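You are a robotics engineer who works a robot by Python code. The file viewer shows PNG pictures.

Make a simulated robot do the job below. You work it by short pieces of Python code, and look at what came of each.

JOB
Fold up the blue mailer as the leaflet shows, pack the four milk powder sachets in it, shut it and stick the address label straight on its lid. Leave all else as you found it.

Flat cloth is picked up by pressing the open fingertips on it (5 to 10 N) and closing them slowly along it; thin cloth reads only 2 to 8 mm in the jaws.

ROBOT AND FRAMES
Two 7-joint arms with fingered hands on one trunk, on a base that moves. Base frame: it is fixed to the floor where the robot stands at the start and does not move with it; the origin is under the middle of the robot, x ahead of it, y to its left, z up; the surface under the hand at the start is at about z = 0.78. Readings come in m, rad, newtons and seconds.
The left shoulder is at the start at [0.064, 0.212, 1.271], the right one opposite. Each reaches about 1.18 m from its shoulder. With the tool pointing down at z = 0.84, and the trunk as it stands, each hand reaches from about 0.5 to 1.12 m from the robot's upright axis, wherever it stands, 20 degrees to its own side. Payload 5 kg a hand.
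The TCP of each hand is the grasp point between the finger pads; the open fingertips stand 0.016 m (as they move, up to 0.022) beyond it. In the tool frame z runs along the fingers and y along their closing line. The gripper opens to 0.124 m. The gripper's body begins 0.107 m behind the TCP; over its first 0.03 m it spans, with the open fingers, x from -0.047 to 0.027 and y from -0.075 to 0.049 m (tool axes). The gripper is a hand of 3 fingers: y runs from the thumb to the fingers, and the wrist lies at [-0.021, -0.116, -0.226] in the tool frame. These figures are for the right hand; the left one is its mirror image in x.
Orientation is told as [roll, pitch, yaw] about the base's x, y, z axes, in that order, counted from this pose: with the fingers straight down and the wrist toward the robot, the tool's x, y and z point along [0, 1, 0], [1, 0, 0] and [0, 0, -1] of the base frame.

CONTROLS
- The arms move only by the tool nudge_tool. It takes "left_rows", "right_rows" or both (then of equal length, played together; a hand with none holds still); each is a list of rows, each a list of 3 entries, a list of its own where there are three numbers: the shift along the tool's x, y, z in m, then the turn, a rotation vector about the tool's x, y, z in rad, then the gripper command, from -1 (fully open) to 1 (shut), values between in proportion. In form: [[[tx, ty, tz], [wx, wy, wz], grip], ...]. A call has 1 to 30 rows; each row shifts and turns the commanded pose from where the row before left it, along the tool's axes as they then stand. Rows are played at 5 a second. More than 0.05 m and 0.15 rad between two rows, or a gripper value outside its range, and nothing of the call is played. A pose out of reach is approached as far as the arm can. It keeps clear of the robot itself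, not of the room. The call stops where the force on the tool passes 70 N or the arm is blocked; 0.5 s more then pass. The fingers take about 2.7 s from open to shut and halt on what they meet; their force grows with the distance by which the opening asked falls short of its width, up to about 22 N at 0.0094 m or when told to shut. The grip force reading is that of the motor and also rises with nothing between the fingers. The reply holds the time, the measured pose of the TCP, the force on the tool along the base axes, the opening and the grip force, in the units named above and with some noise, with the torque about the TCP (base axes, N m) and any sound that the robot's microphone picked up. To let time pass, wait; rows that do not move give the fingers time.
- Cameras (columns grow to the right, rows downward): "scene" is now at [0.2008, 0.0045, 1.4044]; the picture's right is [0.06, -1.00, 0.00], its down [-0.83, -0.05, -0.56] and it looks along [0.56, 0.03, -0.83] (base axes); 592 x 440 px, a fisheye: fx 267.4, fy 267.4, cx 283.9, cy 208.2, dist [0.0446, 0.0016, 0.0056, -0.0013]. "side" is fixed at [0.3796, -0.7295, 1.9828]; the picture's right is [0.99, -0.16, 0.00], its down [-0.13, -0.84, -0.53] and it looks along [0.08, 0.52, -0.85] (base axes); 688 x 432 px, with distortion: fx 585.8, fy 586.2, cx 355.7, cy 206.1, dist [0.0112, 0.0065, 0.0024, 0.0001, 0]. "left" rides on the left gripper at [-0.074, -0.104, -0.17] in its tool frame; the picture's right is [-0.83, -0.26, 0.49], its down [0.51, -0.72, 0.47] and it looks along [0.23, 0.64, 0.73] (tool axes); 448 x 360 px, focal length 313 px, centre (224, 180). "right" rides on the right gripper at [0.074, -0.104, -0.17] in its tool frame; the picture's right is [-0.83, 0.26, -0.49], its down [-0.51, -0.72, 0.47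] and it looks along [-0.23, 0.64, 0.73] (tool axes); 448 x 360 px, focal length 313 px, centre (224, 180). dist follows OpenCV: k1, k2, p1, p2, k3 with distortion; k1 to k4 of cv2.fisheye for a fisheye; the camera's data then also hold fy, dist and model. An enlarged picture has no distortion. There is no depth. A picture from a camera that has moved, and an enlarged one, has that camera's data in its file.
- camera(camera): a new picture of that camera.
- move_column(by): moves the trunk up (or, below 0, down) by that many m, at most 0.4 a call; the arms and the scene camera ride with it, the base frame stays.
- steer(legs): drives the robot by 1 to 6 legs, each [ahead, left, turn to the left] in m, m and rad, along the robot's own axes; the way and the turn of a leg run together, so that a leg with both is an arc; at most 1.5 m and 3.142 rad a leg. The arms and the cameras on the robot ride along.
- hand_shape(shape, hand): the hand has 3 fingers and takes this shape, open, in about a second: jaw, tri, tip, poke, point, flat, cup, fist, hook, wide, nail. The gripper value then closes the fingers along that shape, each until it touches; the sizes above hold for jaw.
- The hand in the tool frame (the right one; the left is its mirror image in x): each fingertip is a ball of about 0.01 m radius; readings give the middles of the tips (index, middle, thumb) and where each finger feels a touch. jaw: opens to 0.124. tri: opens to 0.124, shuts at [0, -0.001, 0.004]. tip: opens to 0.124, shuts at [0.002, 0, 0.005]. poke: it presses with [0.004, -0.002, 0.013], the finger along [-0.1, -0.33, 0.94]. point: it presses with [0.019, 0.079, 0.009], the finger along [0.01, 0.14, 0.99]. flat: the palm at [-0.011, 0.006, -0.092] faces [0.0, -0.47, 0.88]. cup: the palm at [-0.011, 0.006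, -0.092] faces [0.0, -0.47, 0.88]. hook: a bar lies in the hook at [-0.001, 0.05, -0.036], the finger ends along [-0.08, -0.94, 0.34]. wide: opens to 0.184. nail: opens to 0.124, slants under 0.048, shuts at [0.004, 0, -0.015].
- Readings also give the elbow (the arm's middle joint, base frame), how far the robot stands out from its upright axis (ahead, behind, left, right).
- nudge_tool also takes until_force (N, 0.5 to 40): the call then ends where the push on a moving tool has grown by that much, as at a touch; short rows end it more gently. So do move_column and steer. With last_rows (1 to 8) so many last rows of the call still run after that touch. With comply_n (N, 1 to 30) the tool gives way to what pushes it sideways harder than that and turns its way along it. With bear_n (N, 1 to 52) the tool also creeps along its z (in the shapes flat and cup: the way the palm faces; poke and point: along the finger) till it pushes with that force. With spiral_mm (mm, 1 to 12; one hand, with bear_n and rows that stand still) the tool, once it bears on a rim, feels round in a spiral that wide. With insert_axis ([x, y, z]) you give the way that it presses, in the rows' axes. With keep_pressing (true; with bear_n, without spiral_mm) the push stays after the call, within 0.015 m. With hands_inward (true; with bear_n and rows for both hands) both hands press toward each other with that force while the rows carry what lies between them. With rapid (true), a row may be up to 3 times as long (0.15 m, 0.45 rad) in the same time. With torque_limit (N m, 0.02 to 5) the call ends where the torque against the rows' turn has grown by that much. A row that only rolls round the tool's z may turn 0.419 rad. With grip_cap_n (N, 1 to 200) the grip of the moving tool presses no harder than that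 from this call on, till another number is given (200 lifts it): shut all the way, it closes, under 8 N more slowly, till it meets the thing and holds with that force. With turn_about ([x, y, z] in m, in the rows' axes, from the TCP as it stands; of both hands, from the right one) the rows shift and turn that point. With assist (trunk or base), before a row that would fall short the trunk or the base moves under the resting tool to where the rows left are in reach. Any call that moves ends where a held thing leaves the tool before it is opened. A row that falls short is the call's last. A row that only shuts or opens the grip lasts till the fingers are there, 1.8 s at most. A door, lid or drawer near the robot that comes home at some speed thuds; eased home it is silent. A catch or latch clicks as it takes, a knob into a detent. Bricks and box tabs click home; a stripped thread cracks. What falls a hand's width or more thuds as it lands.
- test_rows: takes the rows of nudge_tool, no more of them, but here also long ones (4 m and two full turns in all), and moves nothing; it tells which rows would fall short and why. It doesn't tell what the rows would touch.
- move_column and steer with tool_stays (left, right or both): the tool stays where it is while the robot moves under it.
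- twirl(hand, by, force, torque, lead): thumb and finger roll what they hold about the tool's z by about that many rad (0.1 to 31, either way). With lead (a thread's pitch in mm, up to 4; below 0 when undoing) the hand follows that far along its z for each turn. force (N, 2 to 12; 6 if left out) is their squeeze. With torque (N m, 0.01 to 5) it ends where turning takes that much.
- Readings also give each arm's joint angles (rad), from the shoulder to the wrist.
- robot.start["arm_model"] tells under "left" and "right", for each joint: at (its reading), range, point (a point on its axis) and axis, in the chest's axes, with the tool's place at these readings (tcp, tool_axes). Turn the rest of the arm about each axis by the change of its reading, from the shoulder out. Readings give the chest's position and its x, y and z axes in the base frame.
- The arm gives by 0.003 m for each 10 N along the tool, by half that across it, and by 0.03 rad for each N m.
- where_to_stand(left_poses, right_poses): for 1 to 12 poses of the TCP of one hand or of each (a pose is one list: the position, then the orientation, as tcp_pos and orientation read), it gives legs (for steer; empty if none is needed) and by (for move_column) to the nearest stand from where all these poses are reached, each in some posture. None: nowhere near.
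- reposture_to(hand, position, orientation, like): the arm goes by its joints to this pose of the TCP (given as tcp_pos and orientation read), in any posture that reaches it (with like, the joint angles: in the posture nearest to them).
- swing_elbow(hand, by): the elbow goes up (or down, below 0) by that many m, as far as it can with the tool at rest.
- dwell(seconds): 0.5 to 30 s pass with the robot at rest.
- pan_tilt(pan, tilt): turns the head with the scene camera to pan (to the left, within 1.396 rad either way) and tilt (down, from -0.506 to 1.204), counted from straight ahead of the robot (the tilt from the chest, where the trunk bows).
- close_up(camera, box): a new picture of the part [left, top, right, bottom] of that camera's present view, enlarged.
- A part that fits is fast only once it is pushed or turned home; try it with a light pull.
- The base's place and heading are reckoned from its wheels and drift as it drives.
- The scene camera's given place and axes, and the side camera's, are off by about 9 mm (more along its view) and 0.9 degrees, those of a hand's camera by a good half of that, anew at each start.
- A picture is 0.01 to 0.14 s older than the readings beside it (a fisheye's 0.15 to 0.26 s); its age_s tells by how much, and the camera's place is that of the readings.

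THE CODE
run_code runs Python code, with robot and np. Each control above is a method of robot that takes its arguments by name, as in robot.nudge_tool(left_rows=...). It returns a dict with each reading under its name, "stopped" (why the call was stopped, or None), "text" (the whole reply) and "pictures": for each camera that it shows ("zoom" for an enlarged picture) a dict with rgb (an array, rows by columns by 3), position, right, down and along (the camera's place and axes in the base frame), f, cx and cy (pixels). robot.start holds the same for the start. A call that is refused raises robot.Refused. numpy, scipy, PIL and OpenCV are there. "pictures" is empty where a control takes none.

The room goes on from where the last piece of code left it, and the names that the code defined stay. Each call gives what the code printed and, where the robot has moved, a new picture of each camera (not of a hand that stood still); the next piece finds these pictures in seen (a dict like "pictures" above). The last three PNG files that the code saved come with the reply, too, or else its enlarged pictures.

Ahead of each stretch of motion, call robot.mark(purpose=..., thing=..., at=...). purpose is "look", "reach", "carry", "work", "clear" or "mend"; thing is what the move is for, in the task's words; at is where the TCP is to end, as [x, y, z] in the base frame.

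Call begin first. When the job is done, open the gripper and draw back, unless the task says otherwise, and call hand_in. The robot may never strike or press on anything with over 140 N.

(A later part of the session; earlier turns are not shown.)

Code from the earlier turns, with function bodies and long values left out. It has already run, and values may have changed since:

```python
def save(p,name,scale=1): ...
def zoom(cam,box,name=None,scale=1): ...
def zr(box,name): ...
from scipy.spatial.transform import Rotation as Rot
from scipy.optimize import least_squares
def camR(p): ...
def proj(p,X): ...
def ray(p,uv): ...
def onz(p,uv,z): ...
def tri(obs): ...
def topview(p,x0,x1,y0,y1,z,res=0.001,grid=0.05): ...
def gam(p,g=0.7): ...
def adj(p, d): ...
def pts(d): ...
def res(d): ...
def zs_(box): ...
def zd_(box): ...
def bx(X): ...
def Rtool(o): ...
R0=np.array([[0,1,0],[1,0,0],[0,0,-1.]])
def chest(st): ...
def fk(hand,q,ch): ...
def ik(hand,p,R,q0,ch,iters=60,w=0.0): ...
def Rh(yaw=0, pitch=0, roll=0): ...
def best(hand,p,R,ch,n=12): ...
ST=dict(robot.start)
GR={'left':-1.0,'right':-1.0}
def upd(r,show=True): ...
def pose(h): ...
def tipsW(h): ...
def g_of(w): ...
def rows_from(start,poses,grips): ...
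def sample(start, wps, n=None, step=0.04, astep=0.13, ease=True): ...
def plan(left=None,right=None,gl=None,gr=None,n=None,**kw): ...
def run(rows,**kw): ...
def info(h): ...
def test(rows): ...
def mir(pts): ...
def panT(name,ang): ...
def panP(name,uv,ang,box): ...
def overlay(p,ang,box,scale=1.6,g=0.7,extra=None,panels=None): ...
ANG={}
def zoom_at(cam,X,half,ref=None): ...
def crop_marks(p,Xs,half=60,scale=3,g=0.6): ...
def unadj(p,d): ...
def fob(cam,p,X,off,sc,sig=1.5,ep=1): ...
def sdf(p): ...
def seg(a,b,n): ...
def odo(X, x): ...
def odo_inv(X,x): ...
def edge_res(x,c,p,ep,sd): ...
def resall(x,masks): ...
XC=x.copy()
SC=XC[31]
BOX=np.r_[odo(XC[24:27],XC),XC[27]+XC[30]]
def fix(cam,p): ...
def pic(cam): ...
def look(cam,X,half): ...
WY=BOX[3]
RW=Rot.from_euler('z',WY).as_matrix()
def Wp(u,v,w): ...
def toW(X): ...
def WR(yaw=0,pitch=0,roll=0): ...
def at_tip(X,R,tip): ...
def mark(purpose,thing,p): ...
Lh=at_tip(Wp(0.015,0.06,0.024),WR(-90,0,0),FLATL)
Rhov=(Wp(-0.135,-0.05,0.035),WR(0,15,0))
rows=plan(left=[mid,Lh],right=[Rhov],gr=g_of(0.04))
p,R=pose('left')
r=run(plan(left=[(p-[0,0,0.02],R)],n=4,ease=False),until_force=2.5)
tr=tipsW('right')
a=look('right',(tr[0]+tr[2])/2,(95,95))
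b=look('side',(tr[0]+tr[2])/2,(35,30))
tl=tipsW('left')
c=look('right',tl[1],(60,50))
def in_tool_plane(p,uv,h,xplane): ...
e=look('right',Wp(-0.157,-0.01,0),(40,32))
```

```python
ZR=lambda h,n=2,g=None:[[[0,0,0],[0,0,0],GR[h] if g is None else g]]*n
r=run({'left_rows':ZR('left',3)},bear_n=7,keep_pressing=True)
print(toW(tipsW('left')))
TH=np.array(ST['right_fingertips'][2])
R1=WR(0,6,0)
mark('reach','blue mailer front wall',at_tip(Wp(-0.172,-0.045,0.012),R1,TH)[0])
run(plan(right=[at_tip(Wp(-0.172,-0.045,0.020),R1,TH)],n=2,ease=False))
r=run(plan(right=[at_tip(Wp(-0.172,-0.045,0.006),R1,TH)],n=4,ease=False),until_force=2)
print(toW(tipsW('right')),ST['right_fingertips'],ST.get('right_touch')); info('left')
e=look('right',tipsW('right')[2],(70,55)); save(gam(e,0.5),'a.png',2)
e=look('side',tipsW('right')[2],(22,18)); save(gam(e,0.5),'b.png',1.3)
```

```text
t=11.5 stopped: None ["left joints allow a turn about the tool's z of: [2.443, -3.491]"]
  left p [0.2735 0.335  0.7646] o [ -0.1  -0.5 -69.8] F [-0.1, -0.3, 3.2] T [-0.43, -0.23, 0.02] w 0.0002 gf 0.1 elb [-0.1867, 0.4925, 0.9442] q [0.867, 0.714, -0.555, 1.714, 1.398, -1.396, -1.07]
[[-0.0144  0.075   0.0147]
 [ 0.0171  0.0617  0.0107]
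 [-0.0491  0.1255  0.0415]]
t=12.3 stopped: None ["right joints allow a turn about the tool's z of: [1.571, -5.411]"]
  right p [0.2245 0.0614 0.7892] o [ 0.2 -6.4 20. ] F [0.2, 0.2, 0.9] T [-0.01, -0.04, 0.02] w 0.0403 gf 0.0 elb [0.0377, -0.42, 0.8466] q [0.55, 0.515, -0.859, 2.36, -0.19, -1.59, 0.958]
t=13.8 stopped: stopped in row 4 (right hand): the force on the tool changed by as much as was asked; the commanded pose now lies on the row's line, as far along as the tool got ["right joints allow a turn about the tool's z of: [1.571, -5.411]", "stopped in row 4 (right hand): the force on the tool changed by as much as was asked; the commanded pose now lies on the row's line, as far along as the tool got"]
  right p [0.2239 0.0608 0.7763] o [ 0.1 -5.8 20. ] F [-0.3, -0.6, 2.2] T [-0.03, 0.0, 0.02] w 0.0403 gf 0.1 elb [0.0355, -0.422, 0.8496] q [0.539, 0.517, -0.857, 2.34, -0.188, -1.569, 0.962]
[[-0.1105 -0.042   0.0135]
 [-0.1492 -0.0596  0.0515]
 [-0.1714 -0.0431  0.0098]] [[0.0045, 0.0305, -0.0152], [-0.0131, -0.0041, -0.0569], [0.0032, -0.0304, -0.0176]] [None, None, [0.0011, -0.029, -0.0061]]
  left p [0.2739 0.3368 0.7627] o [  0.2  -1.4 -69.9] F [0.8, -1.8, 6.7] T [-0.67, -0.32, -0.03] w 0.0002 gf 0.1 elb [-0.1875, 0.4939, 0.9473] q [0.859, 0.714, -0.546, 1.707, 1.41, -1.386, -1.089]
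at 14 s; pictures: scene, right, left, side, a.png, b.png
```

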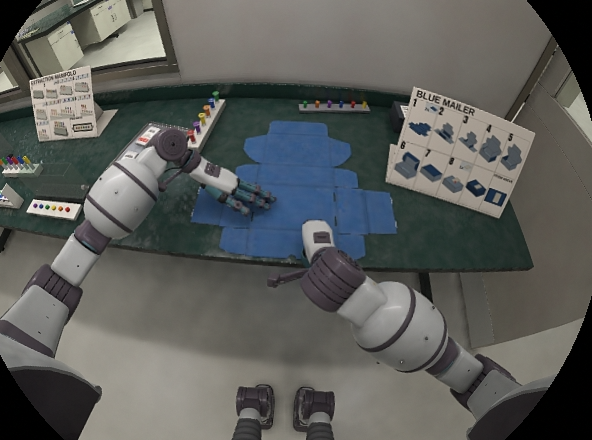

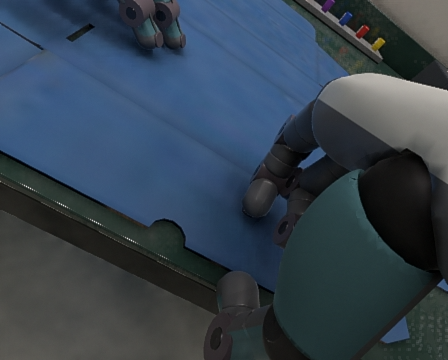

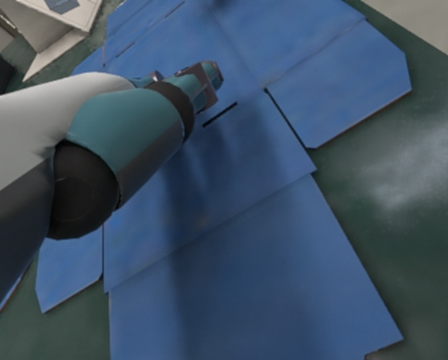

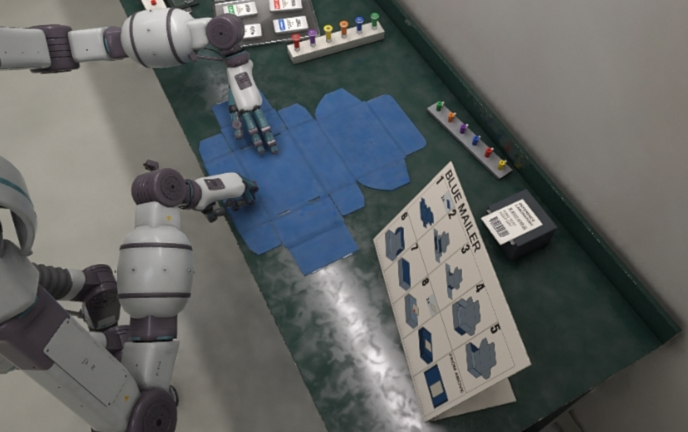

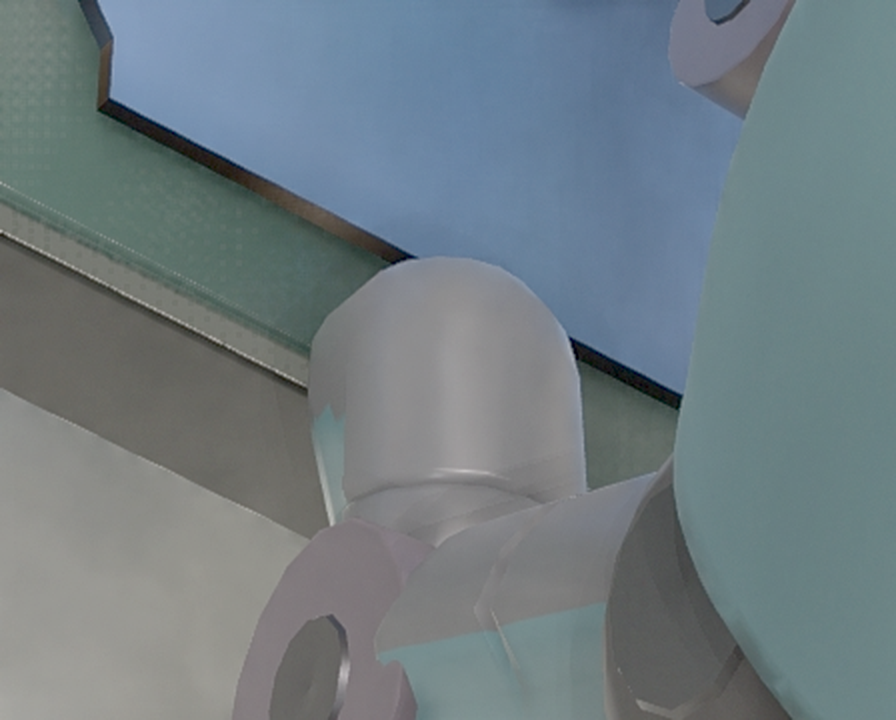

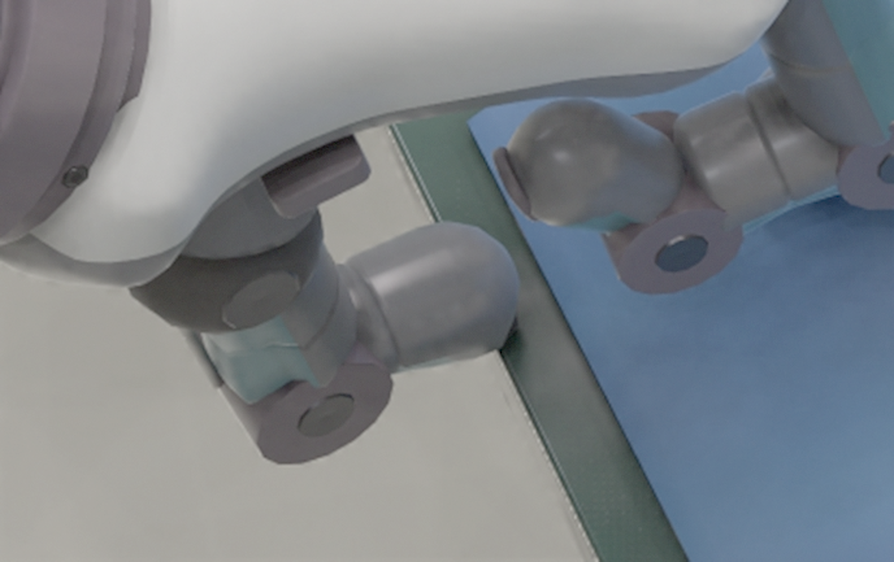

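```python
mark('work','blue mailer front wall',pose('right')[0]+RW@[0.016,0,0])
p,R=pose('right')
r=run(plan(right=[(p+RW@[0.016,0,0],R)],n=5,ease=False),until_force=4)
print(toW(tipsW('right')),ST['right_fingertips'],ST.get('right_touch')); info('left'); print(toW(tipsW('left')))
e=look('right',tipsW('right')[2],(70,55)); save(gam(e,0.5),'a.png',2)
e=look('side',tipsW('right')[2],(22,18)); save(gam(e,0.5),'b.png',1.3)
```

```text
t=15.2 stopped: stopped in row 4 (right hand): the force on the tool changed by as much as was asked; the commanded pose now lies on the row's line, as far along as the tool got ["right joints allow a turn about the tool's z of: [1.571, -5.411]", "stopped in row 4 (right hand): the force on the tool changed by as much as was asked; the commanded pose now lies on the row's line, as far along as the tool got"]
  right p [0.2298 0.0628 0.7763] o [ 0.2 -5.5 20.1] F [-0.5, 0.1, 1.4] T [0.01, 0.06, 0.02] w 0.0403 gf 0.0 elb [0.0371, -0.4144, 0.8477] q [0.546, 0.511, -0.848, 2.33, -0.173, -1.567, 0.955]
[[-0.1042 -0.0421  0.0134]
 [-0.1427 -0.0599  0.0515]
 [-0.1652 -0.044   0.0075]] [[0.0045, 0.0305, -0.0152], [-0.0131, -0.0041, -0.0569], [0.0026, -0.0308, -0.0152]] [None, None, [0.0033, -0.0314, -0.0063]]
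  left p [0.2732 0.337  0.7633] o [  0.5  -1.4 -70. ] F [0.9, -0.5, 7.2] T [-0.87, -0.45, -0.01] w 0.0002 gf 0.0 elb [-0.1892, 0.4955, 0.9434] q [0.857, 0.716, -0.545, 1.707, 1.414, -1.384, -1.091]
[[-0.0146  0.0776  0.0152]
 [ 0.0168  0.0659  0.009 ]
 [-0.0495  0.1286  0.0409]]
at 15 s; pictures: scene, right, side, a.png, b.png
```

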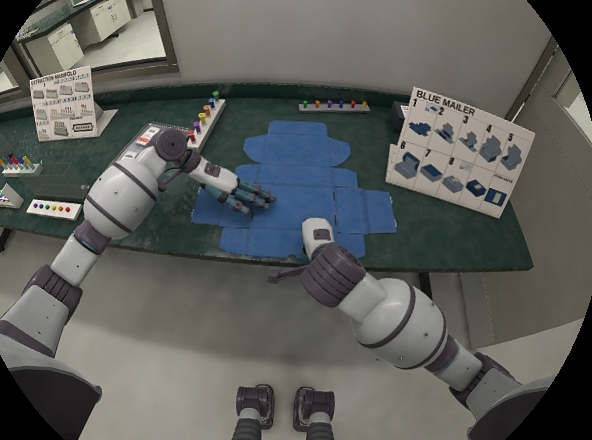

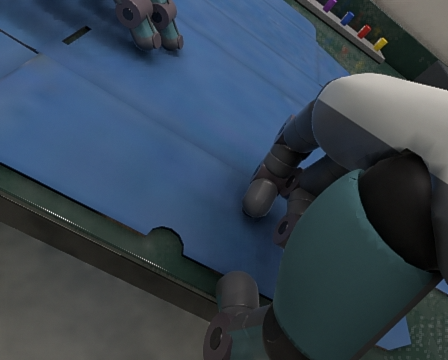

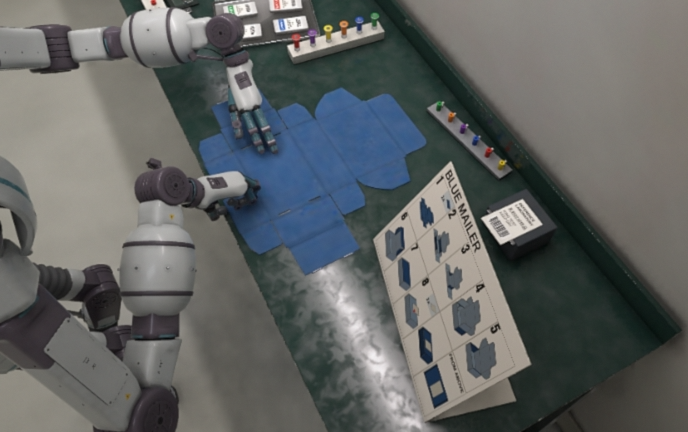

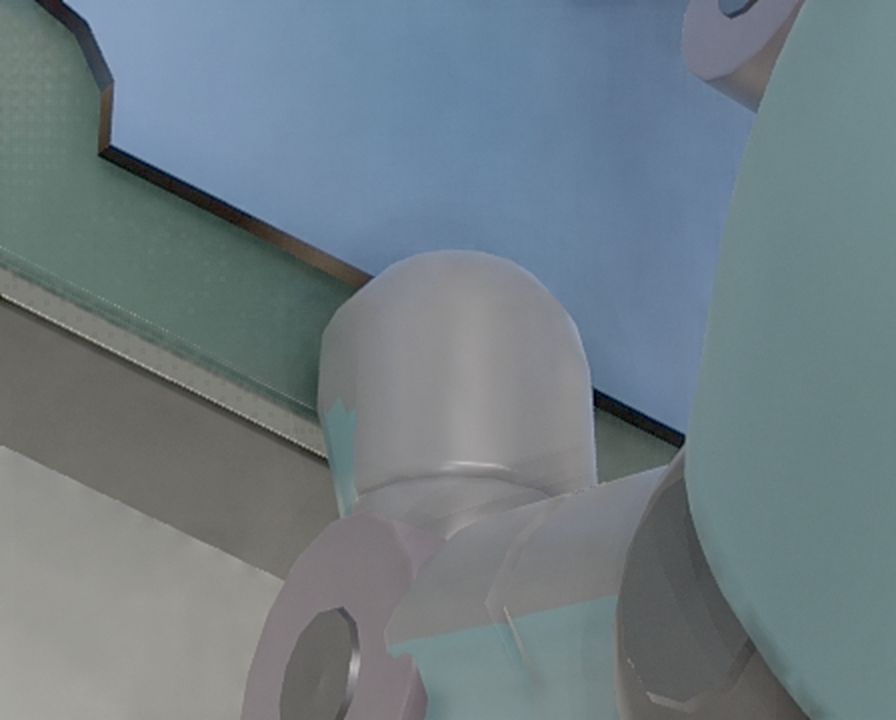

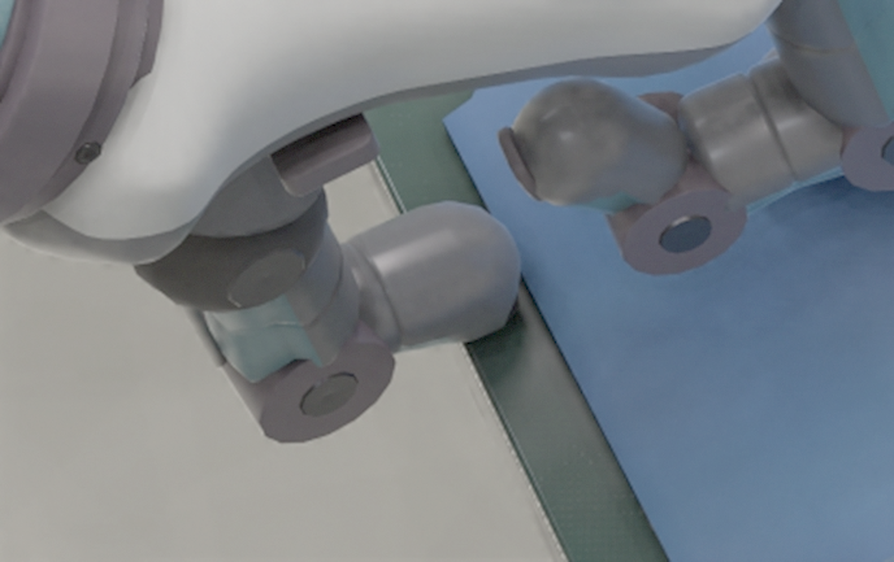

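```python
a=pic('right'); e=look('right',tipsW('right')[2],(70,55))
for uv in [(103,150),(370,277),(595,390),(685,436)]: print('edge top',toW(onz(e,np.array(uv)/2,0.783)))
for uv in [(0,248),(320,410)]: print('bench edge',toW(onz(e,np.array(uv)/2,0.780)))
s=look('scene',Wp(0.08,0,0),(112,85)); save(overlay(s,ANG,BOX),'a.png')
e2=look('right',Wp(-0.159,-0.03,0),(22,18)); save(gam(e2,0.45),'b.png',2)
e3=look('side',tipsW('right')[2]-[0,0,0.006],(9,7)); save(gam(e3,0.45),'c.png',1.3)
print([robot.camera(camera='right')['right_fingertips'] for i in range(3)] if 'right_fingertips' in robot.camera(camera='right') else robot.camera(camera='right').keys())
```

```text
edge top [-0.1589 -0.0108  0.002 ]
edge top [-0.158  -0.0375  0.002 ]
edge top [-0.1577 -0.0618  0.002 ]
edge top [-0.1576 -0.072   0.002 ]
bench edge [-0.1693 -0.0063 -0.001 ]
bench edge [-0.1696 -0.0372 -0.001 ]
dict_keys(['stopped', 'text', 'taken', 'pictures'])
at 15 s; pictures: a.png, b.png, c.png
```

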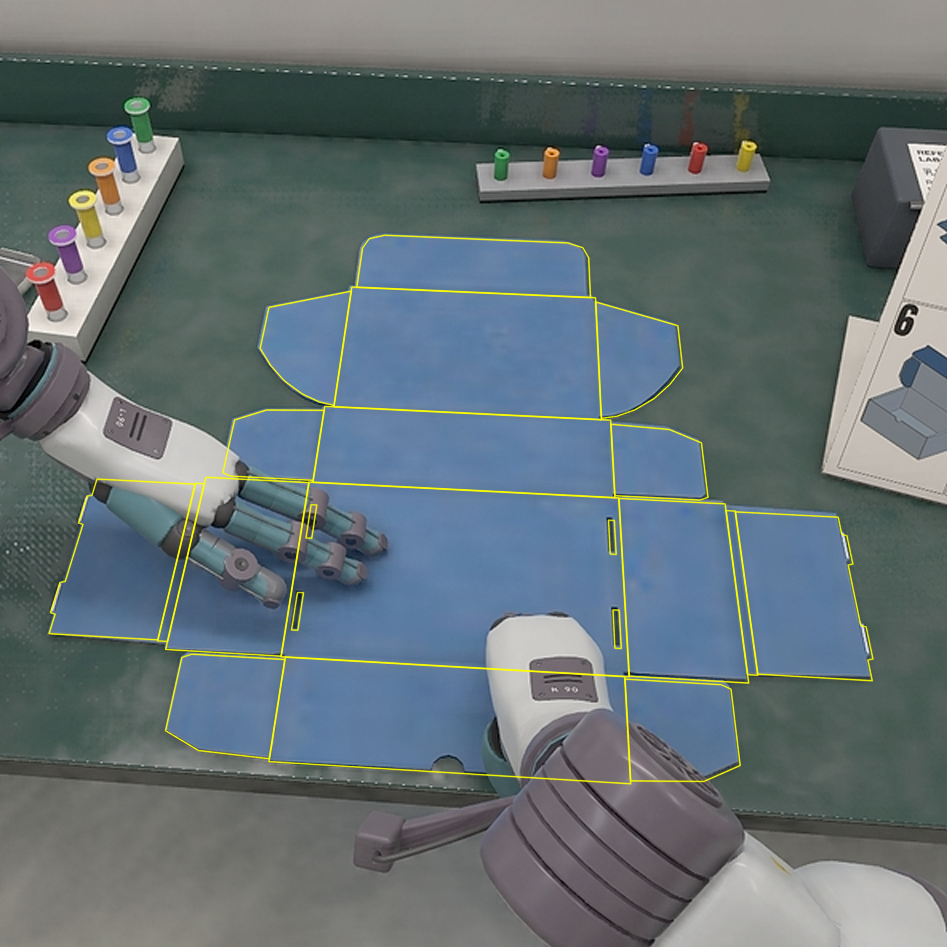

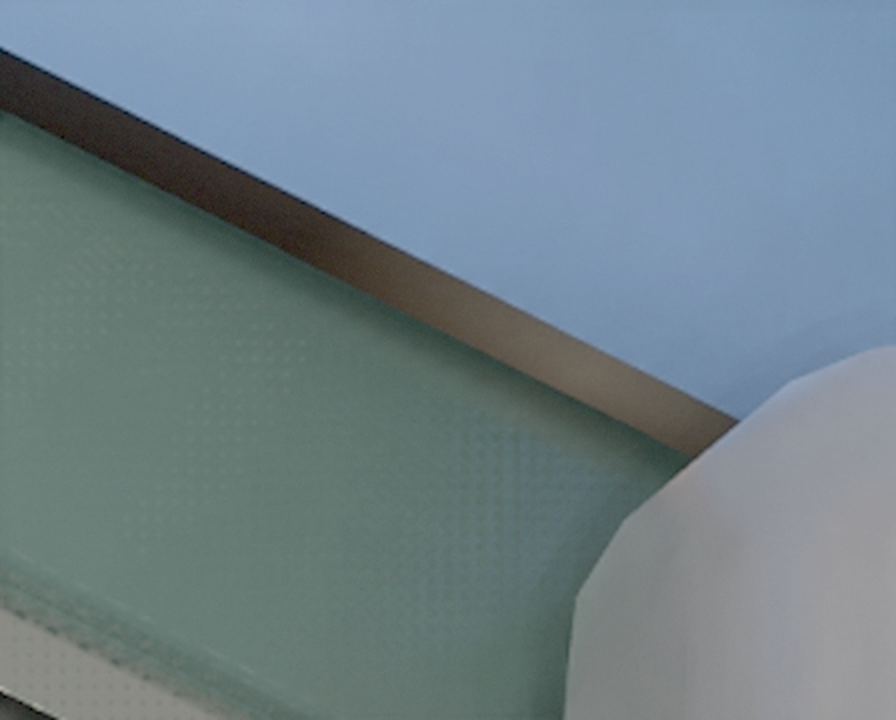

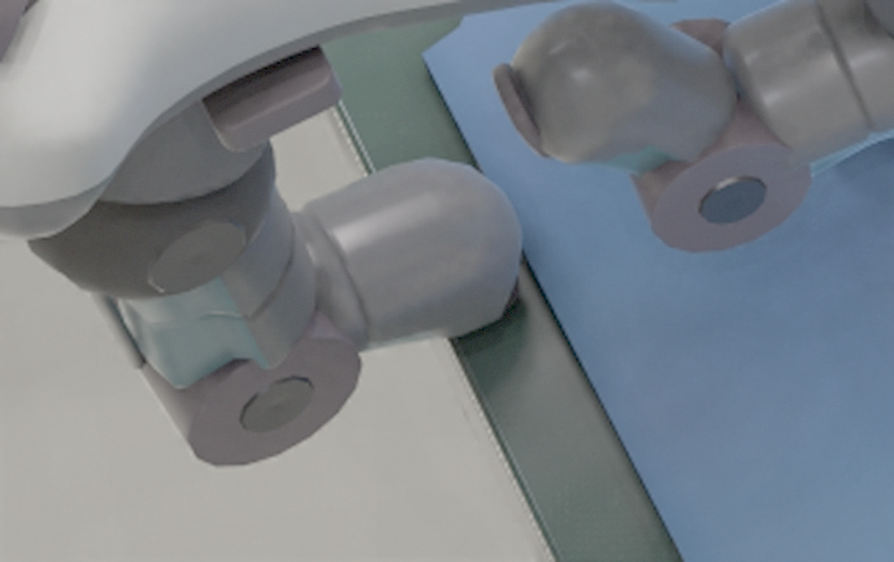

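```python
r=run({'left_rows':ZR('left',2)},bear_n=11,keep_pressing=True)
p,R=pose('right')
r=run(plan(right=[(p+RW@[0.006,0,-0.001],R)],n=3,ease=False))
def touch(h):
    p,R=pose(h); t=ST.get(h+'_touch')
    return [None if x is None else np.round(toW(p+R@np.array(x)),4) for x in t] if t else None
print(toW(tipsW('right')),ST['right_fingertips'],ST.get('right_touch'),touch('right')); info('left')
e=look('right',tipsW('right')[2],(70,55)); save(gam(e,0.5),'a.png',2)
for uv in [(103,150),(685,436)]: pass
e3=look('side',tipsW('right')[2]-[0,0,0.006],(9,7)); save(gam(e3,0.45),'c.png',1.3)
```

```text
t=15.9 stopped: None ["left joints allow a turn about the tool's z of: [2.443, -3.491]"]
  left p [0.2732 0.3369 0.7626] o [  0.4  -1.7 -70. ] F [0.7, -1.1, 8.6] T [-0.95, -0.47, 0.0] w 0.0002 gf 0.1 elb [-0.1892, 0.4955, 0.9434] q [0.857, 0.716, -0.545, 1.703, 1.415, -1.384, -1.096]
t=16.9 stopped: None ["right joints allow a turn about the tool's z of: [1.571, -5.236]"]
  right p [0.2335 0.0652 0.7775] o [ 0.2 -5.4 20.1] F [-3.5, -2.5, 3.7] T [-0.08, 0.16, 0.03] w 0.0401 gf 0.0 elb [0.0345, -0.4145, 0.8457] q [0.555, 0.508, -0.841, 2.321, -0.162, -1.567, 0.949]
[[-0.0999 -0.0411  0.0145]
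 [-0.1382 -0.0588  0.0527]
 [-0.162  -0.0431  0.0087]] [[0.0045, 0.0305, -0.0152], [-0.0131, -0.0041, -0.0569], [0.0025, -0.0319, -0.0153]] [None, None, [-0.0001, -0.0282, -0.0051]] [None, None, array([-0.1574, -0.0457, -0.0011])]
  left p [0.273  0.3374 0.7601] o [  0.6  -1.9 -69.8] F [0.4, -1.2, 9.6] T [-1.04, -0.51, 0.05] w 0.0002 gf 0.0 elb [-0.1888, 0.4947, 0.9436] q [0.853, 0.716, -0.541, 1.698, 1.419, -1.379, -1.103]
at 17 s; pictures: scene, right, side, a.png, c.png
```

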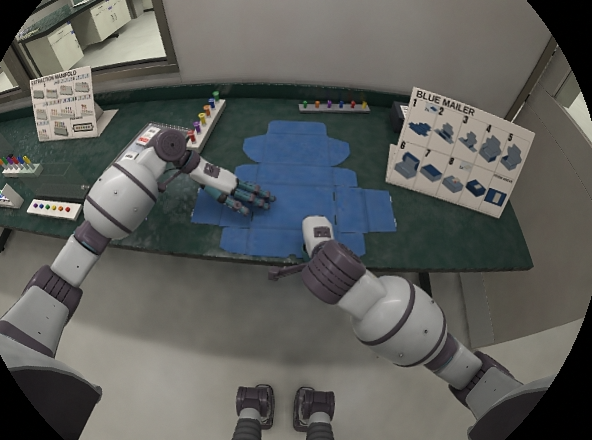

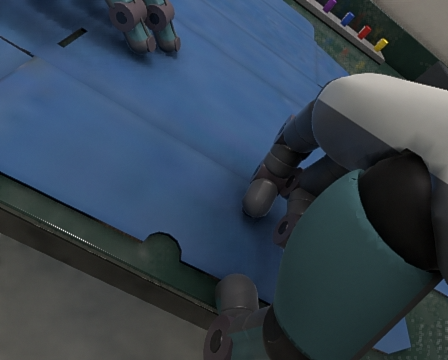

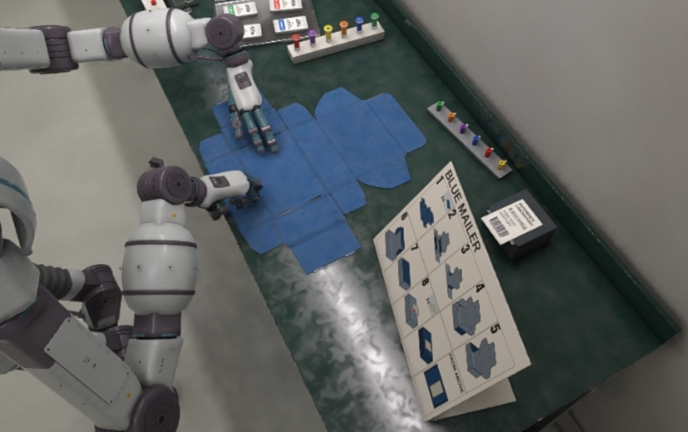

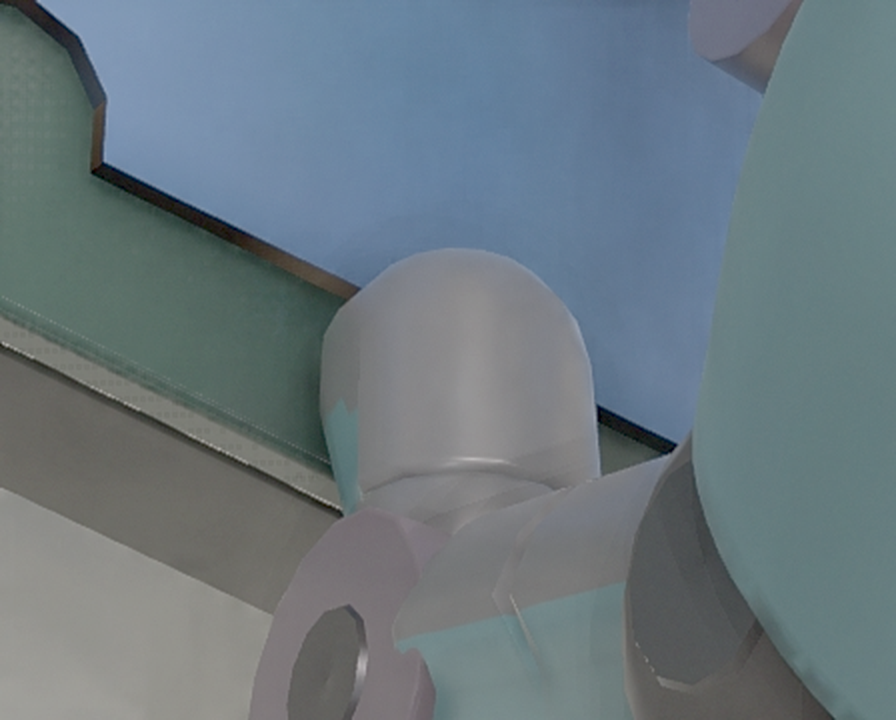

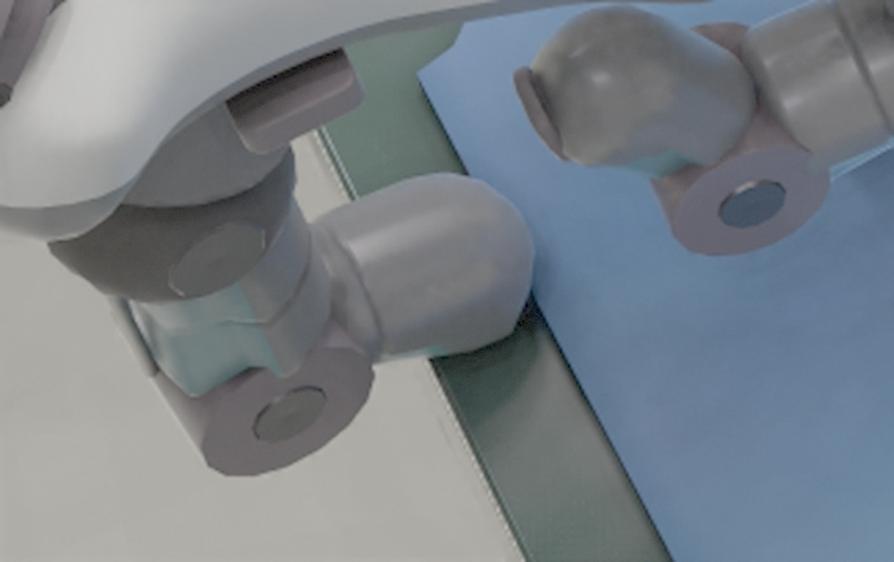

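```python
p,R=pose('right')
mark('work','blue mailer front wall',p+RW@[0.003,0,0.014])
r=run(plan(right=[(p+RW@[0.0015,0,0.006],R),(p+RW@[0.003,0,0.014],R)],n=3,ease=False))
print(toW(tipsW('right')),ST['right_fingertips'],ST.get('right_touch'),touch('right')); info('left')
e=look('right',tipsW('right')[2],(70,55)); save(gam(e,0.5),'a.png',2)
e3=look('side',tipsW('right')[2]-[0,0,0.006],(30,24)); save(gam(e3,0.45),'c.png',1.3)
```

```text
t=18.0 stopped: None ["right joints allow a turn about the tool's z of: [1.571, -5.236]"]
  right p [0.2372 0.0659 0.7903] o [ 0.2 -5.6 20. ] F [0.3, -0.1, -0.4] T [0.05, -0.03, 0.03] w 0.0396 gf 0.2 elb [0.0452, -0.4066, 0.8499] q [0.569, 0.499, -0.833, 2.337, -0.154, -1.592, 0.935]
[[-0.0962 -0.0418  0.0274]
 [-0.1347 -0.0595  0.0655]
 [-0.1572 -0.0432  0.0235]] [[0.0045, 0.0305, -0.0152], [-0.0131, -0.0041, -0.0569], [0.003, -0.0306, -0.0172]] [None, None, [-0.0001, -0.0282, -0.0051]] [None, None, array([-0.1537, -0.0462,  0.0116])]
  left p [0.2749 0.3394 0.7591] o [  0.6  -2.5 -69.6] F [0.7, 0.9, 10.6] T [-1.35, -0.64, 0.2] w 0.0002 gf 0.1 elb [-0.1906, 0.4952, 0.9455] q [0.848, 0.716, -0.536, 1.695, 1.426, -1.372, -1.11]
at 18 s; pictures: scene, right, side, a.png, c.png
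```

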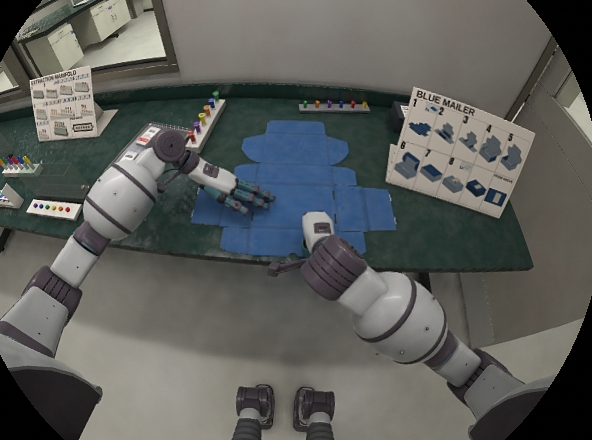

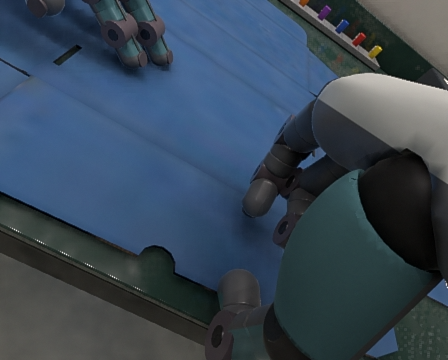

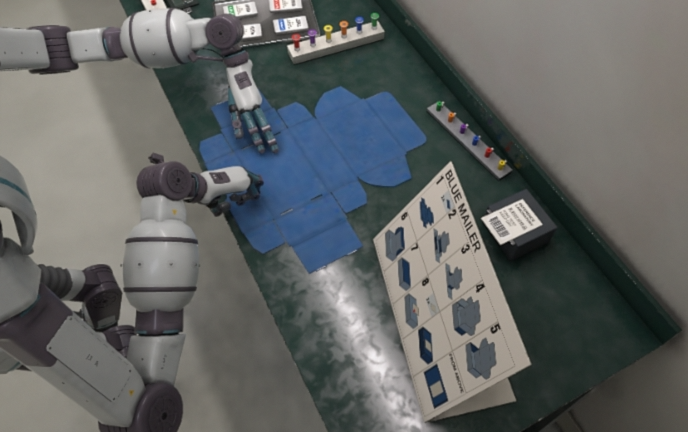

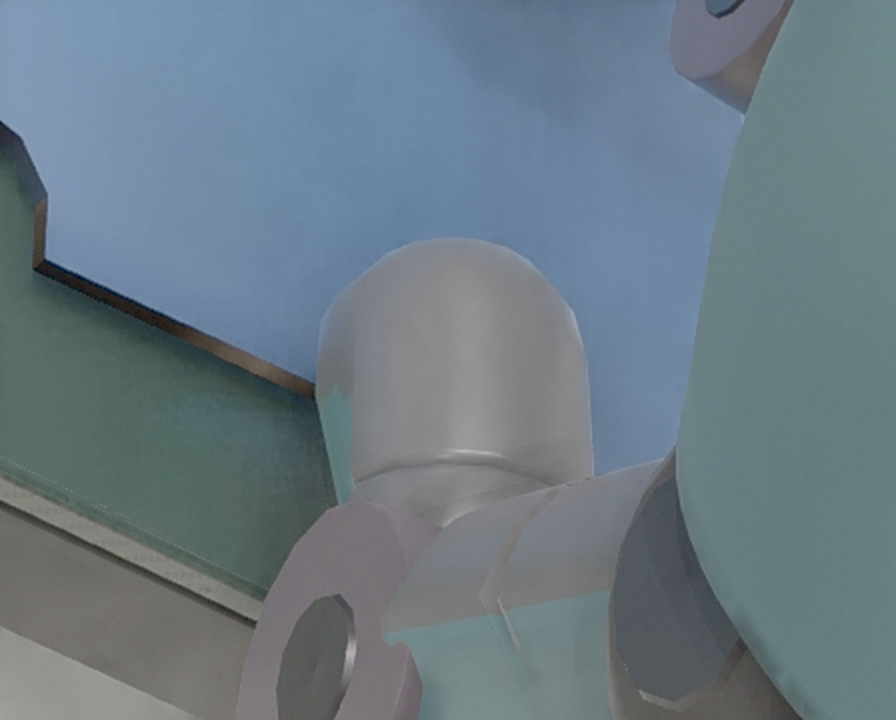

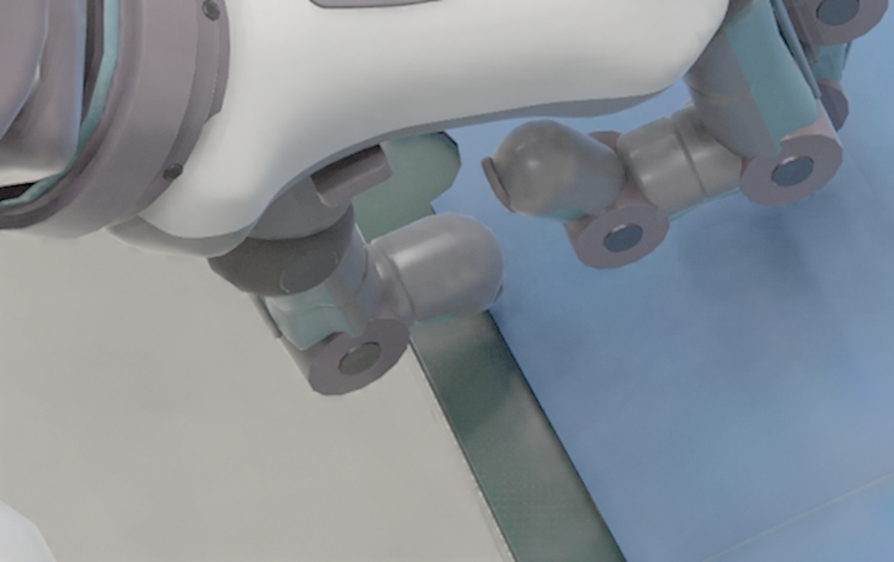

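```python
def upd(r,show=True):
    for k_ in ('left_touch','right_touch'): ST.pop(k_,None)
    for k_,v_ in r.items():
        if k_ not in('pictures',): ST[k_]=v_
    if show:
        extra=[l for l in r['text'].split('\n') if not any(l.startswith(x) for x in ('left_','right_','clock','trunk','robot x','stands','chest','head','left joints','right joints','stopped in'))]
        print('t=%.1f'%r['clock'],'stopped:',r['stopped'],extra)
    return r
mark('mend','blue mailer: draw it over the bench edge',pose('left')[0]+RW@[-0.131,0,0])
r=upd(robot.steer(legs=[[-0.131,0.0,-0.008]])); print(ST['robot x, y, heading']); info('left'); info('right')
print(toW(tipsW('left')),toW(tipsW('right')))
B_=BOX.copy(); B_[:3]+=RW@[-0.128,0,0]
s=look('scene',Wp(-0.05,0,0),(112,85)); save(overlay(s,ANG,B_),'a.png')
```

```text
t=19.9 stopped: None []
[-0.3665, -0.1179, 0.35]
  left p [0.1525 0.2929 0.76  ] o [  0.6  -3.  -69.9] F [-1.0, 3.5, 13.0] T [-1.58, -0.71, 0.0] w 0.0002 gf 0.1 elb [-0.314, 0.4508, 0.9435] q [0.843, 0.717, -0.529, 1.695, 1.436, -1.37, -1.115]
  right p [0.1145 0.0184 0.791 ] o [ 0.1 -5.6 19.8] F [-0.1, 0.7, 0.1] T [-0.03, 0.0, -0.01] w 0.0403 gf 0.1 elb [-0.0805, -0.4566, 0.848] q [0.569, 0.499, -0.833, 2.335, -0.154, -1.592, 0.935]
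[[-0.1431  0.0787  0.0152]
 [-0.1151  0.0676  0.0086]
 [-0.1781  0.1303  0.0393]] [[-0.2277 -0.0443  0.0281]
 [-0.2663 -0.0617  0.0662]
 [-0.2888 -0.0454  0.0242]]
at 20 s; pictures: scene, right, left, side, a.png
```

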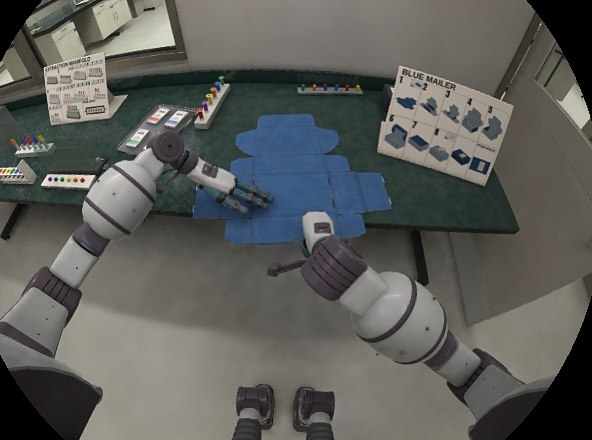

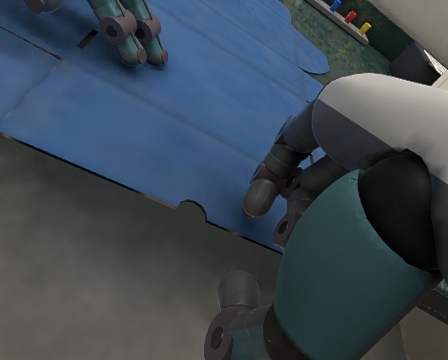

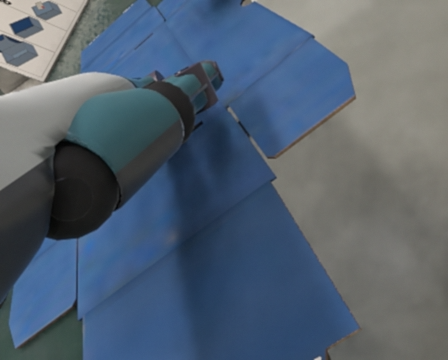

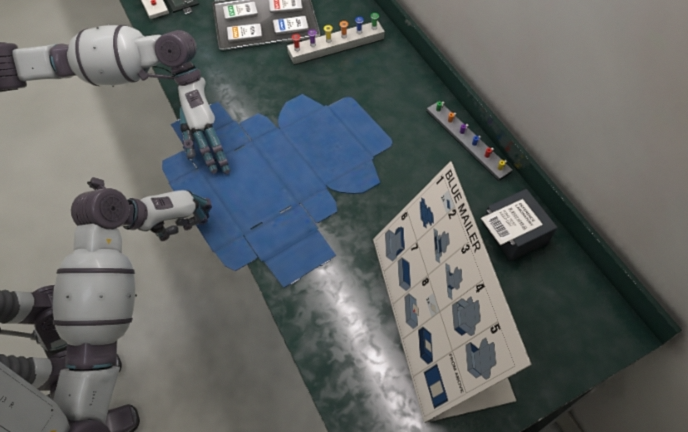

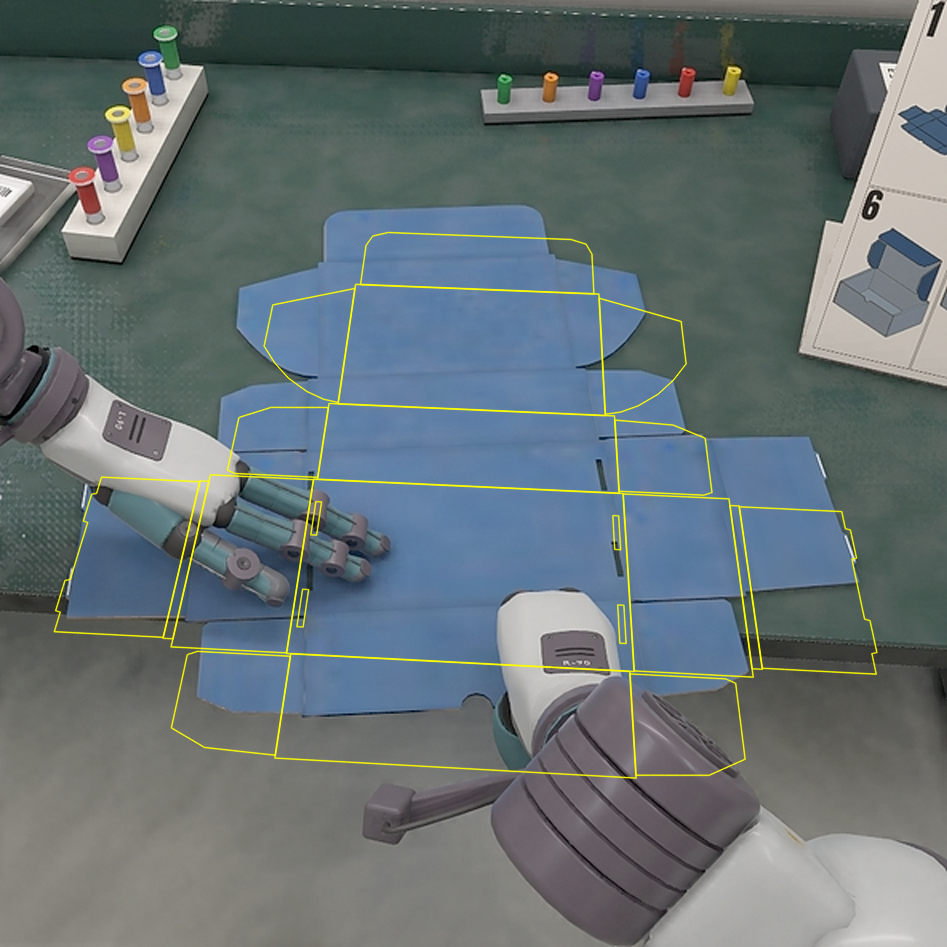

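```python
def boxP(name,uv,ang,box):
    R,t=panT(name,ang); uv=np.atleast_2d(np.array(uv,float))/1000
    X=np.c_[uv,np.zeros(len(uv))]@R.T+t
    Rw=Rot.from_euler('z',box[3]).as_matrix()
    if len(box)>4: Rw=Rw@Rot.from_euler('YX',[box[4],box[5]]).as_matrix()
    return X@Rw.T+np.array(box[:3])
panP=boxP
def fit(obs,ang,box,free=(),fbox=(0,1,3),show=True):
    # obs: (pic,scale,panel,(u,v) in nominal mm,(px,py))
    box=np.array(box,float); fbox=list(fbox)
    def un(x):
        b=box.copy(); b[fbox]=x[:len(fbox)]; a=dict(ang); a.update({n:np.degrees(v) for n,v in zip(free,x[len(fbox):])}); return a,b
    x0=np.r_[box[fbox],[np.radians(ang.get(n,0)) for n in free]]
    def f(x):
        a,b=un(x); return np.r_[np.concatenate([proj(p,boxP(n,np.array(uv)*SC,a,b)[0])*sc-np.array(px) for p,sc,n,uv,px in obs]),(x-x0)*0.5]
    s=least_squares(f,x0,loss='soft_l1',f_scale=3); a,b=un(s.x)
    if show: print('res',np.round(s.fun[:2*len(obs)]).astype(int).reshape(-1,2).tolist()); print('box W',toW(b[:3]),'yaw %.1f'%np.degrees(b[3]-WY),np.round(np.degrees(b[4:]),1),{k_:round(float(v_),1) for k_,v_ in a.items()})
    return a,b
ANG,BOX=fit([(s,1.6,'inR',(70.2,-285.4),(810,437)),(s,1.6,'inR',(-70.2,-285.4),(857,582)),(s,1.6,'inL',(-70.2,285.4),(68,617)),(s,1.6,'front',(-156,117),(302,716)),(s,1.6,'duL',(274,180.2),(240,289)),(s,1.6,'duR',(274,-180.2),(637,274)),(s,1.6,'efL',(-138.7,188.5),(197,697))],{},B_)
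for uv in [(0,590),(765,632),(947,641)]: print('edge',toW(onz(s,np.array(uv)/1.6,0.78)))
print('rack',toW(onz(s,np.array((484,124))/1.6,0.78)),toW(odo(np.array([0.7474,0.286,0.78]),XC)))
save(overlay(s,ANG,BOX,extra=tipsW('left')),'a.png')
d=look('side',Wp(-0.05,0,0),(135,110)); save(overlay(d,ANG,BOX,extra=np.vstack([tipsW('left'),tipsW('right')])),'b.png')
```

```text
res [[-1, 0], [3, 1], [-1, 0], [1, 0], [0, -2], [0, -1], [0, 0]]
box W [-0.0842  0.0039  0.0018] yaw 6.4 [] {}
edge [-0.1646  0.3382 -0.001 ]
edge [-0.1675 -0.2165 -0.001 ]
edge [-0.1673 -0.3443 -0.001 ]
rack [ 0.4427  0.0005 -0.001 ] [ 0.4296 -0.0114 -0.001 ]
at 20 s; pictures: a.png, b.png
```

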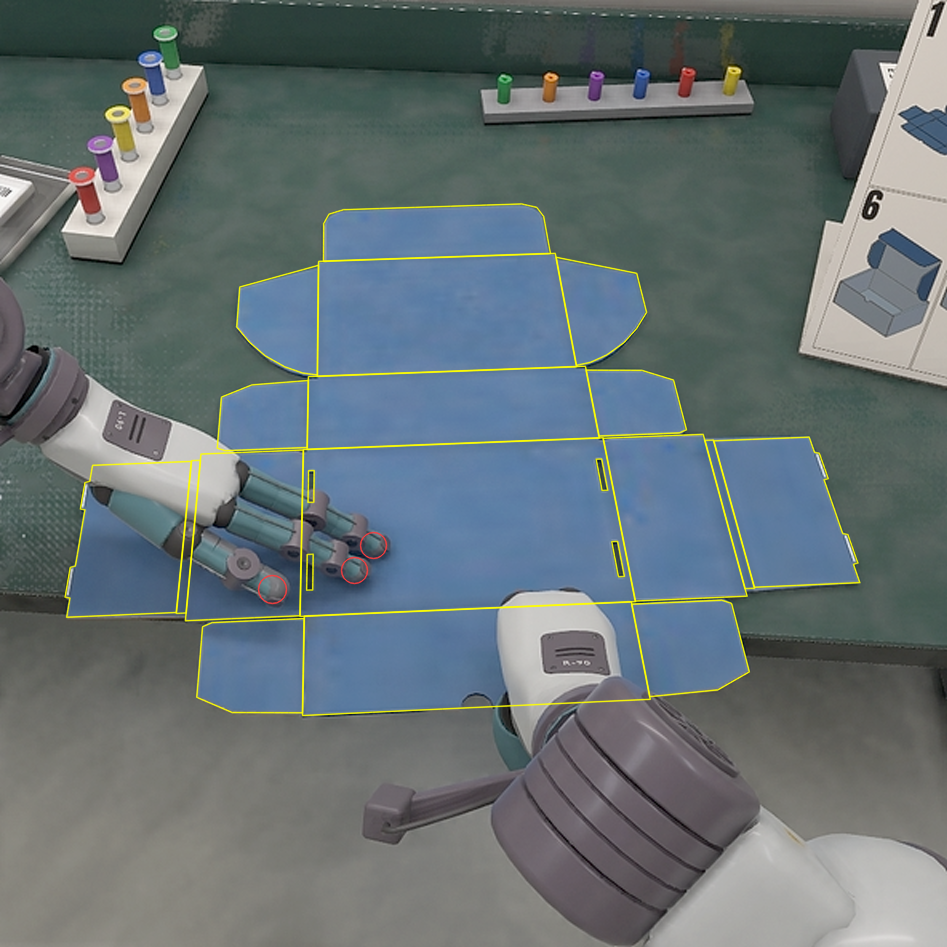

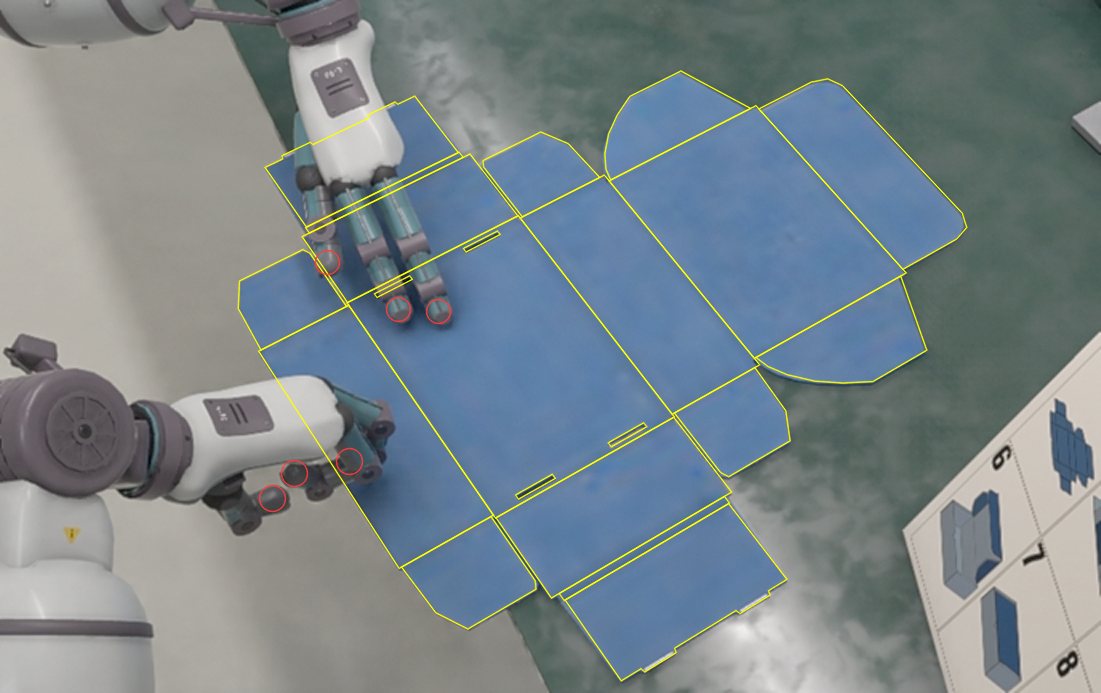

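```python
def Bp(u,v,w): return np.r_[BOX[:2],0.781]+Rot.from_euler('z',BOX[3]).as_matrix()@np.array([u,v,w])
def toB(X): return (np.asarray(X)-np.r_[BOX[:2],0.781])@Rot.from_euler('z',BOX[3]).as_matrix()
def BR(yaw=0,pitch=0,roll=0): return Rot.from_euler('z',BOX[3]).as_matrix()@Rh(yaw,pitch,roll)
def unload(h):
    # estimate of the commanded pose from the load
    p,R=pose(h); F=np.array(ST[h+'_ft_force']); T=np.array(ST[h+'_wrist_torque']); f=R.T@F
    return p-R@(f*np.array([0.00015,0.00015,0.0003])),Rot.from_rotvec(-0.03*T).as_matrix()@R
def plan(left=None,right=None,gl=None,gr=None,n=None,start=None,**kw):
    W={'left':left,'right':right}; G={'left':gl,'right':gr}; start=start or {}
    hs=[h for h in W if W[h] is not None]; S_={h:start.get(h) or pose(h) for h in hs}
    N=max([len(sample(S_[h],W[h],n,**kw)) for h in hs])
    out={}
    for h in hs:
        ps=sample(S_[h],W[h],N,**kw); g=GR[h] if G[h] is None else G[h]
        if isinstance(g,(list,tuple,np.ndarray)): gs=np.interp(np.linspace(0,1,N),np.linspace(0,1,len(g)),g)
        else: gs=[g]*N
        out[h+'_rows']=rows_from(S_[h],ps,gs)
    return out
FLATL=np.array([0.0150,0.130,-0.0228])
sl=unload('left'); print(np.degrees(Rot.from_matrix(sl[1]@R0.T).as_euler('xyz')))
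RL=BR(-98,0,0); tip0=sl[0]+sl[1]@FLATL
L1=at_tip(tip0+[0,0,0.022],sl[1],FLATL); L2=at_tip(Bp(0.022,0.06,0.026),RL,FLATL); L3=at_tip(Bp(0.027,0.06,0.015),RL,FLATL)
Rr=(Bp(-0.175,-0.035,0.065),BR(0,35,0))
rows=plan(left=[L1,L2,L3],right=[Rr],start={'left':sl},n=6); test(rows)
```

```text
[  0.4176  -0.0669 -69.8951]
every row is in reach
left fingertips at the last pose, as now bent (base frame): [[0.222, 0.196, 0.813], [0.252, 0.194, 0.806], [0.173, 0.233, 0.838]]
right fingertips at the last pose, as now bent (base frame): [[0.131, 0.029, 0.875], [0.092, -0.01, 0.89], [0.087, 0.005, 0.842]]
at 20 s; pictures: scene, side
```

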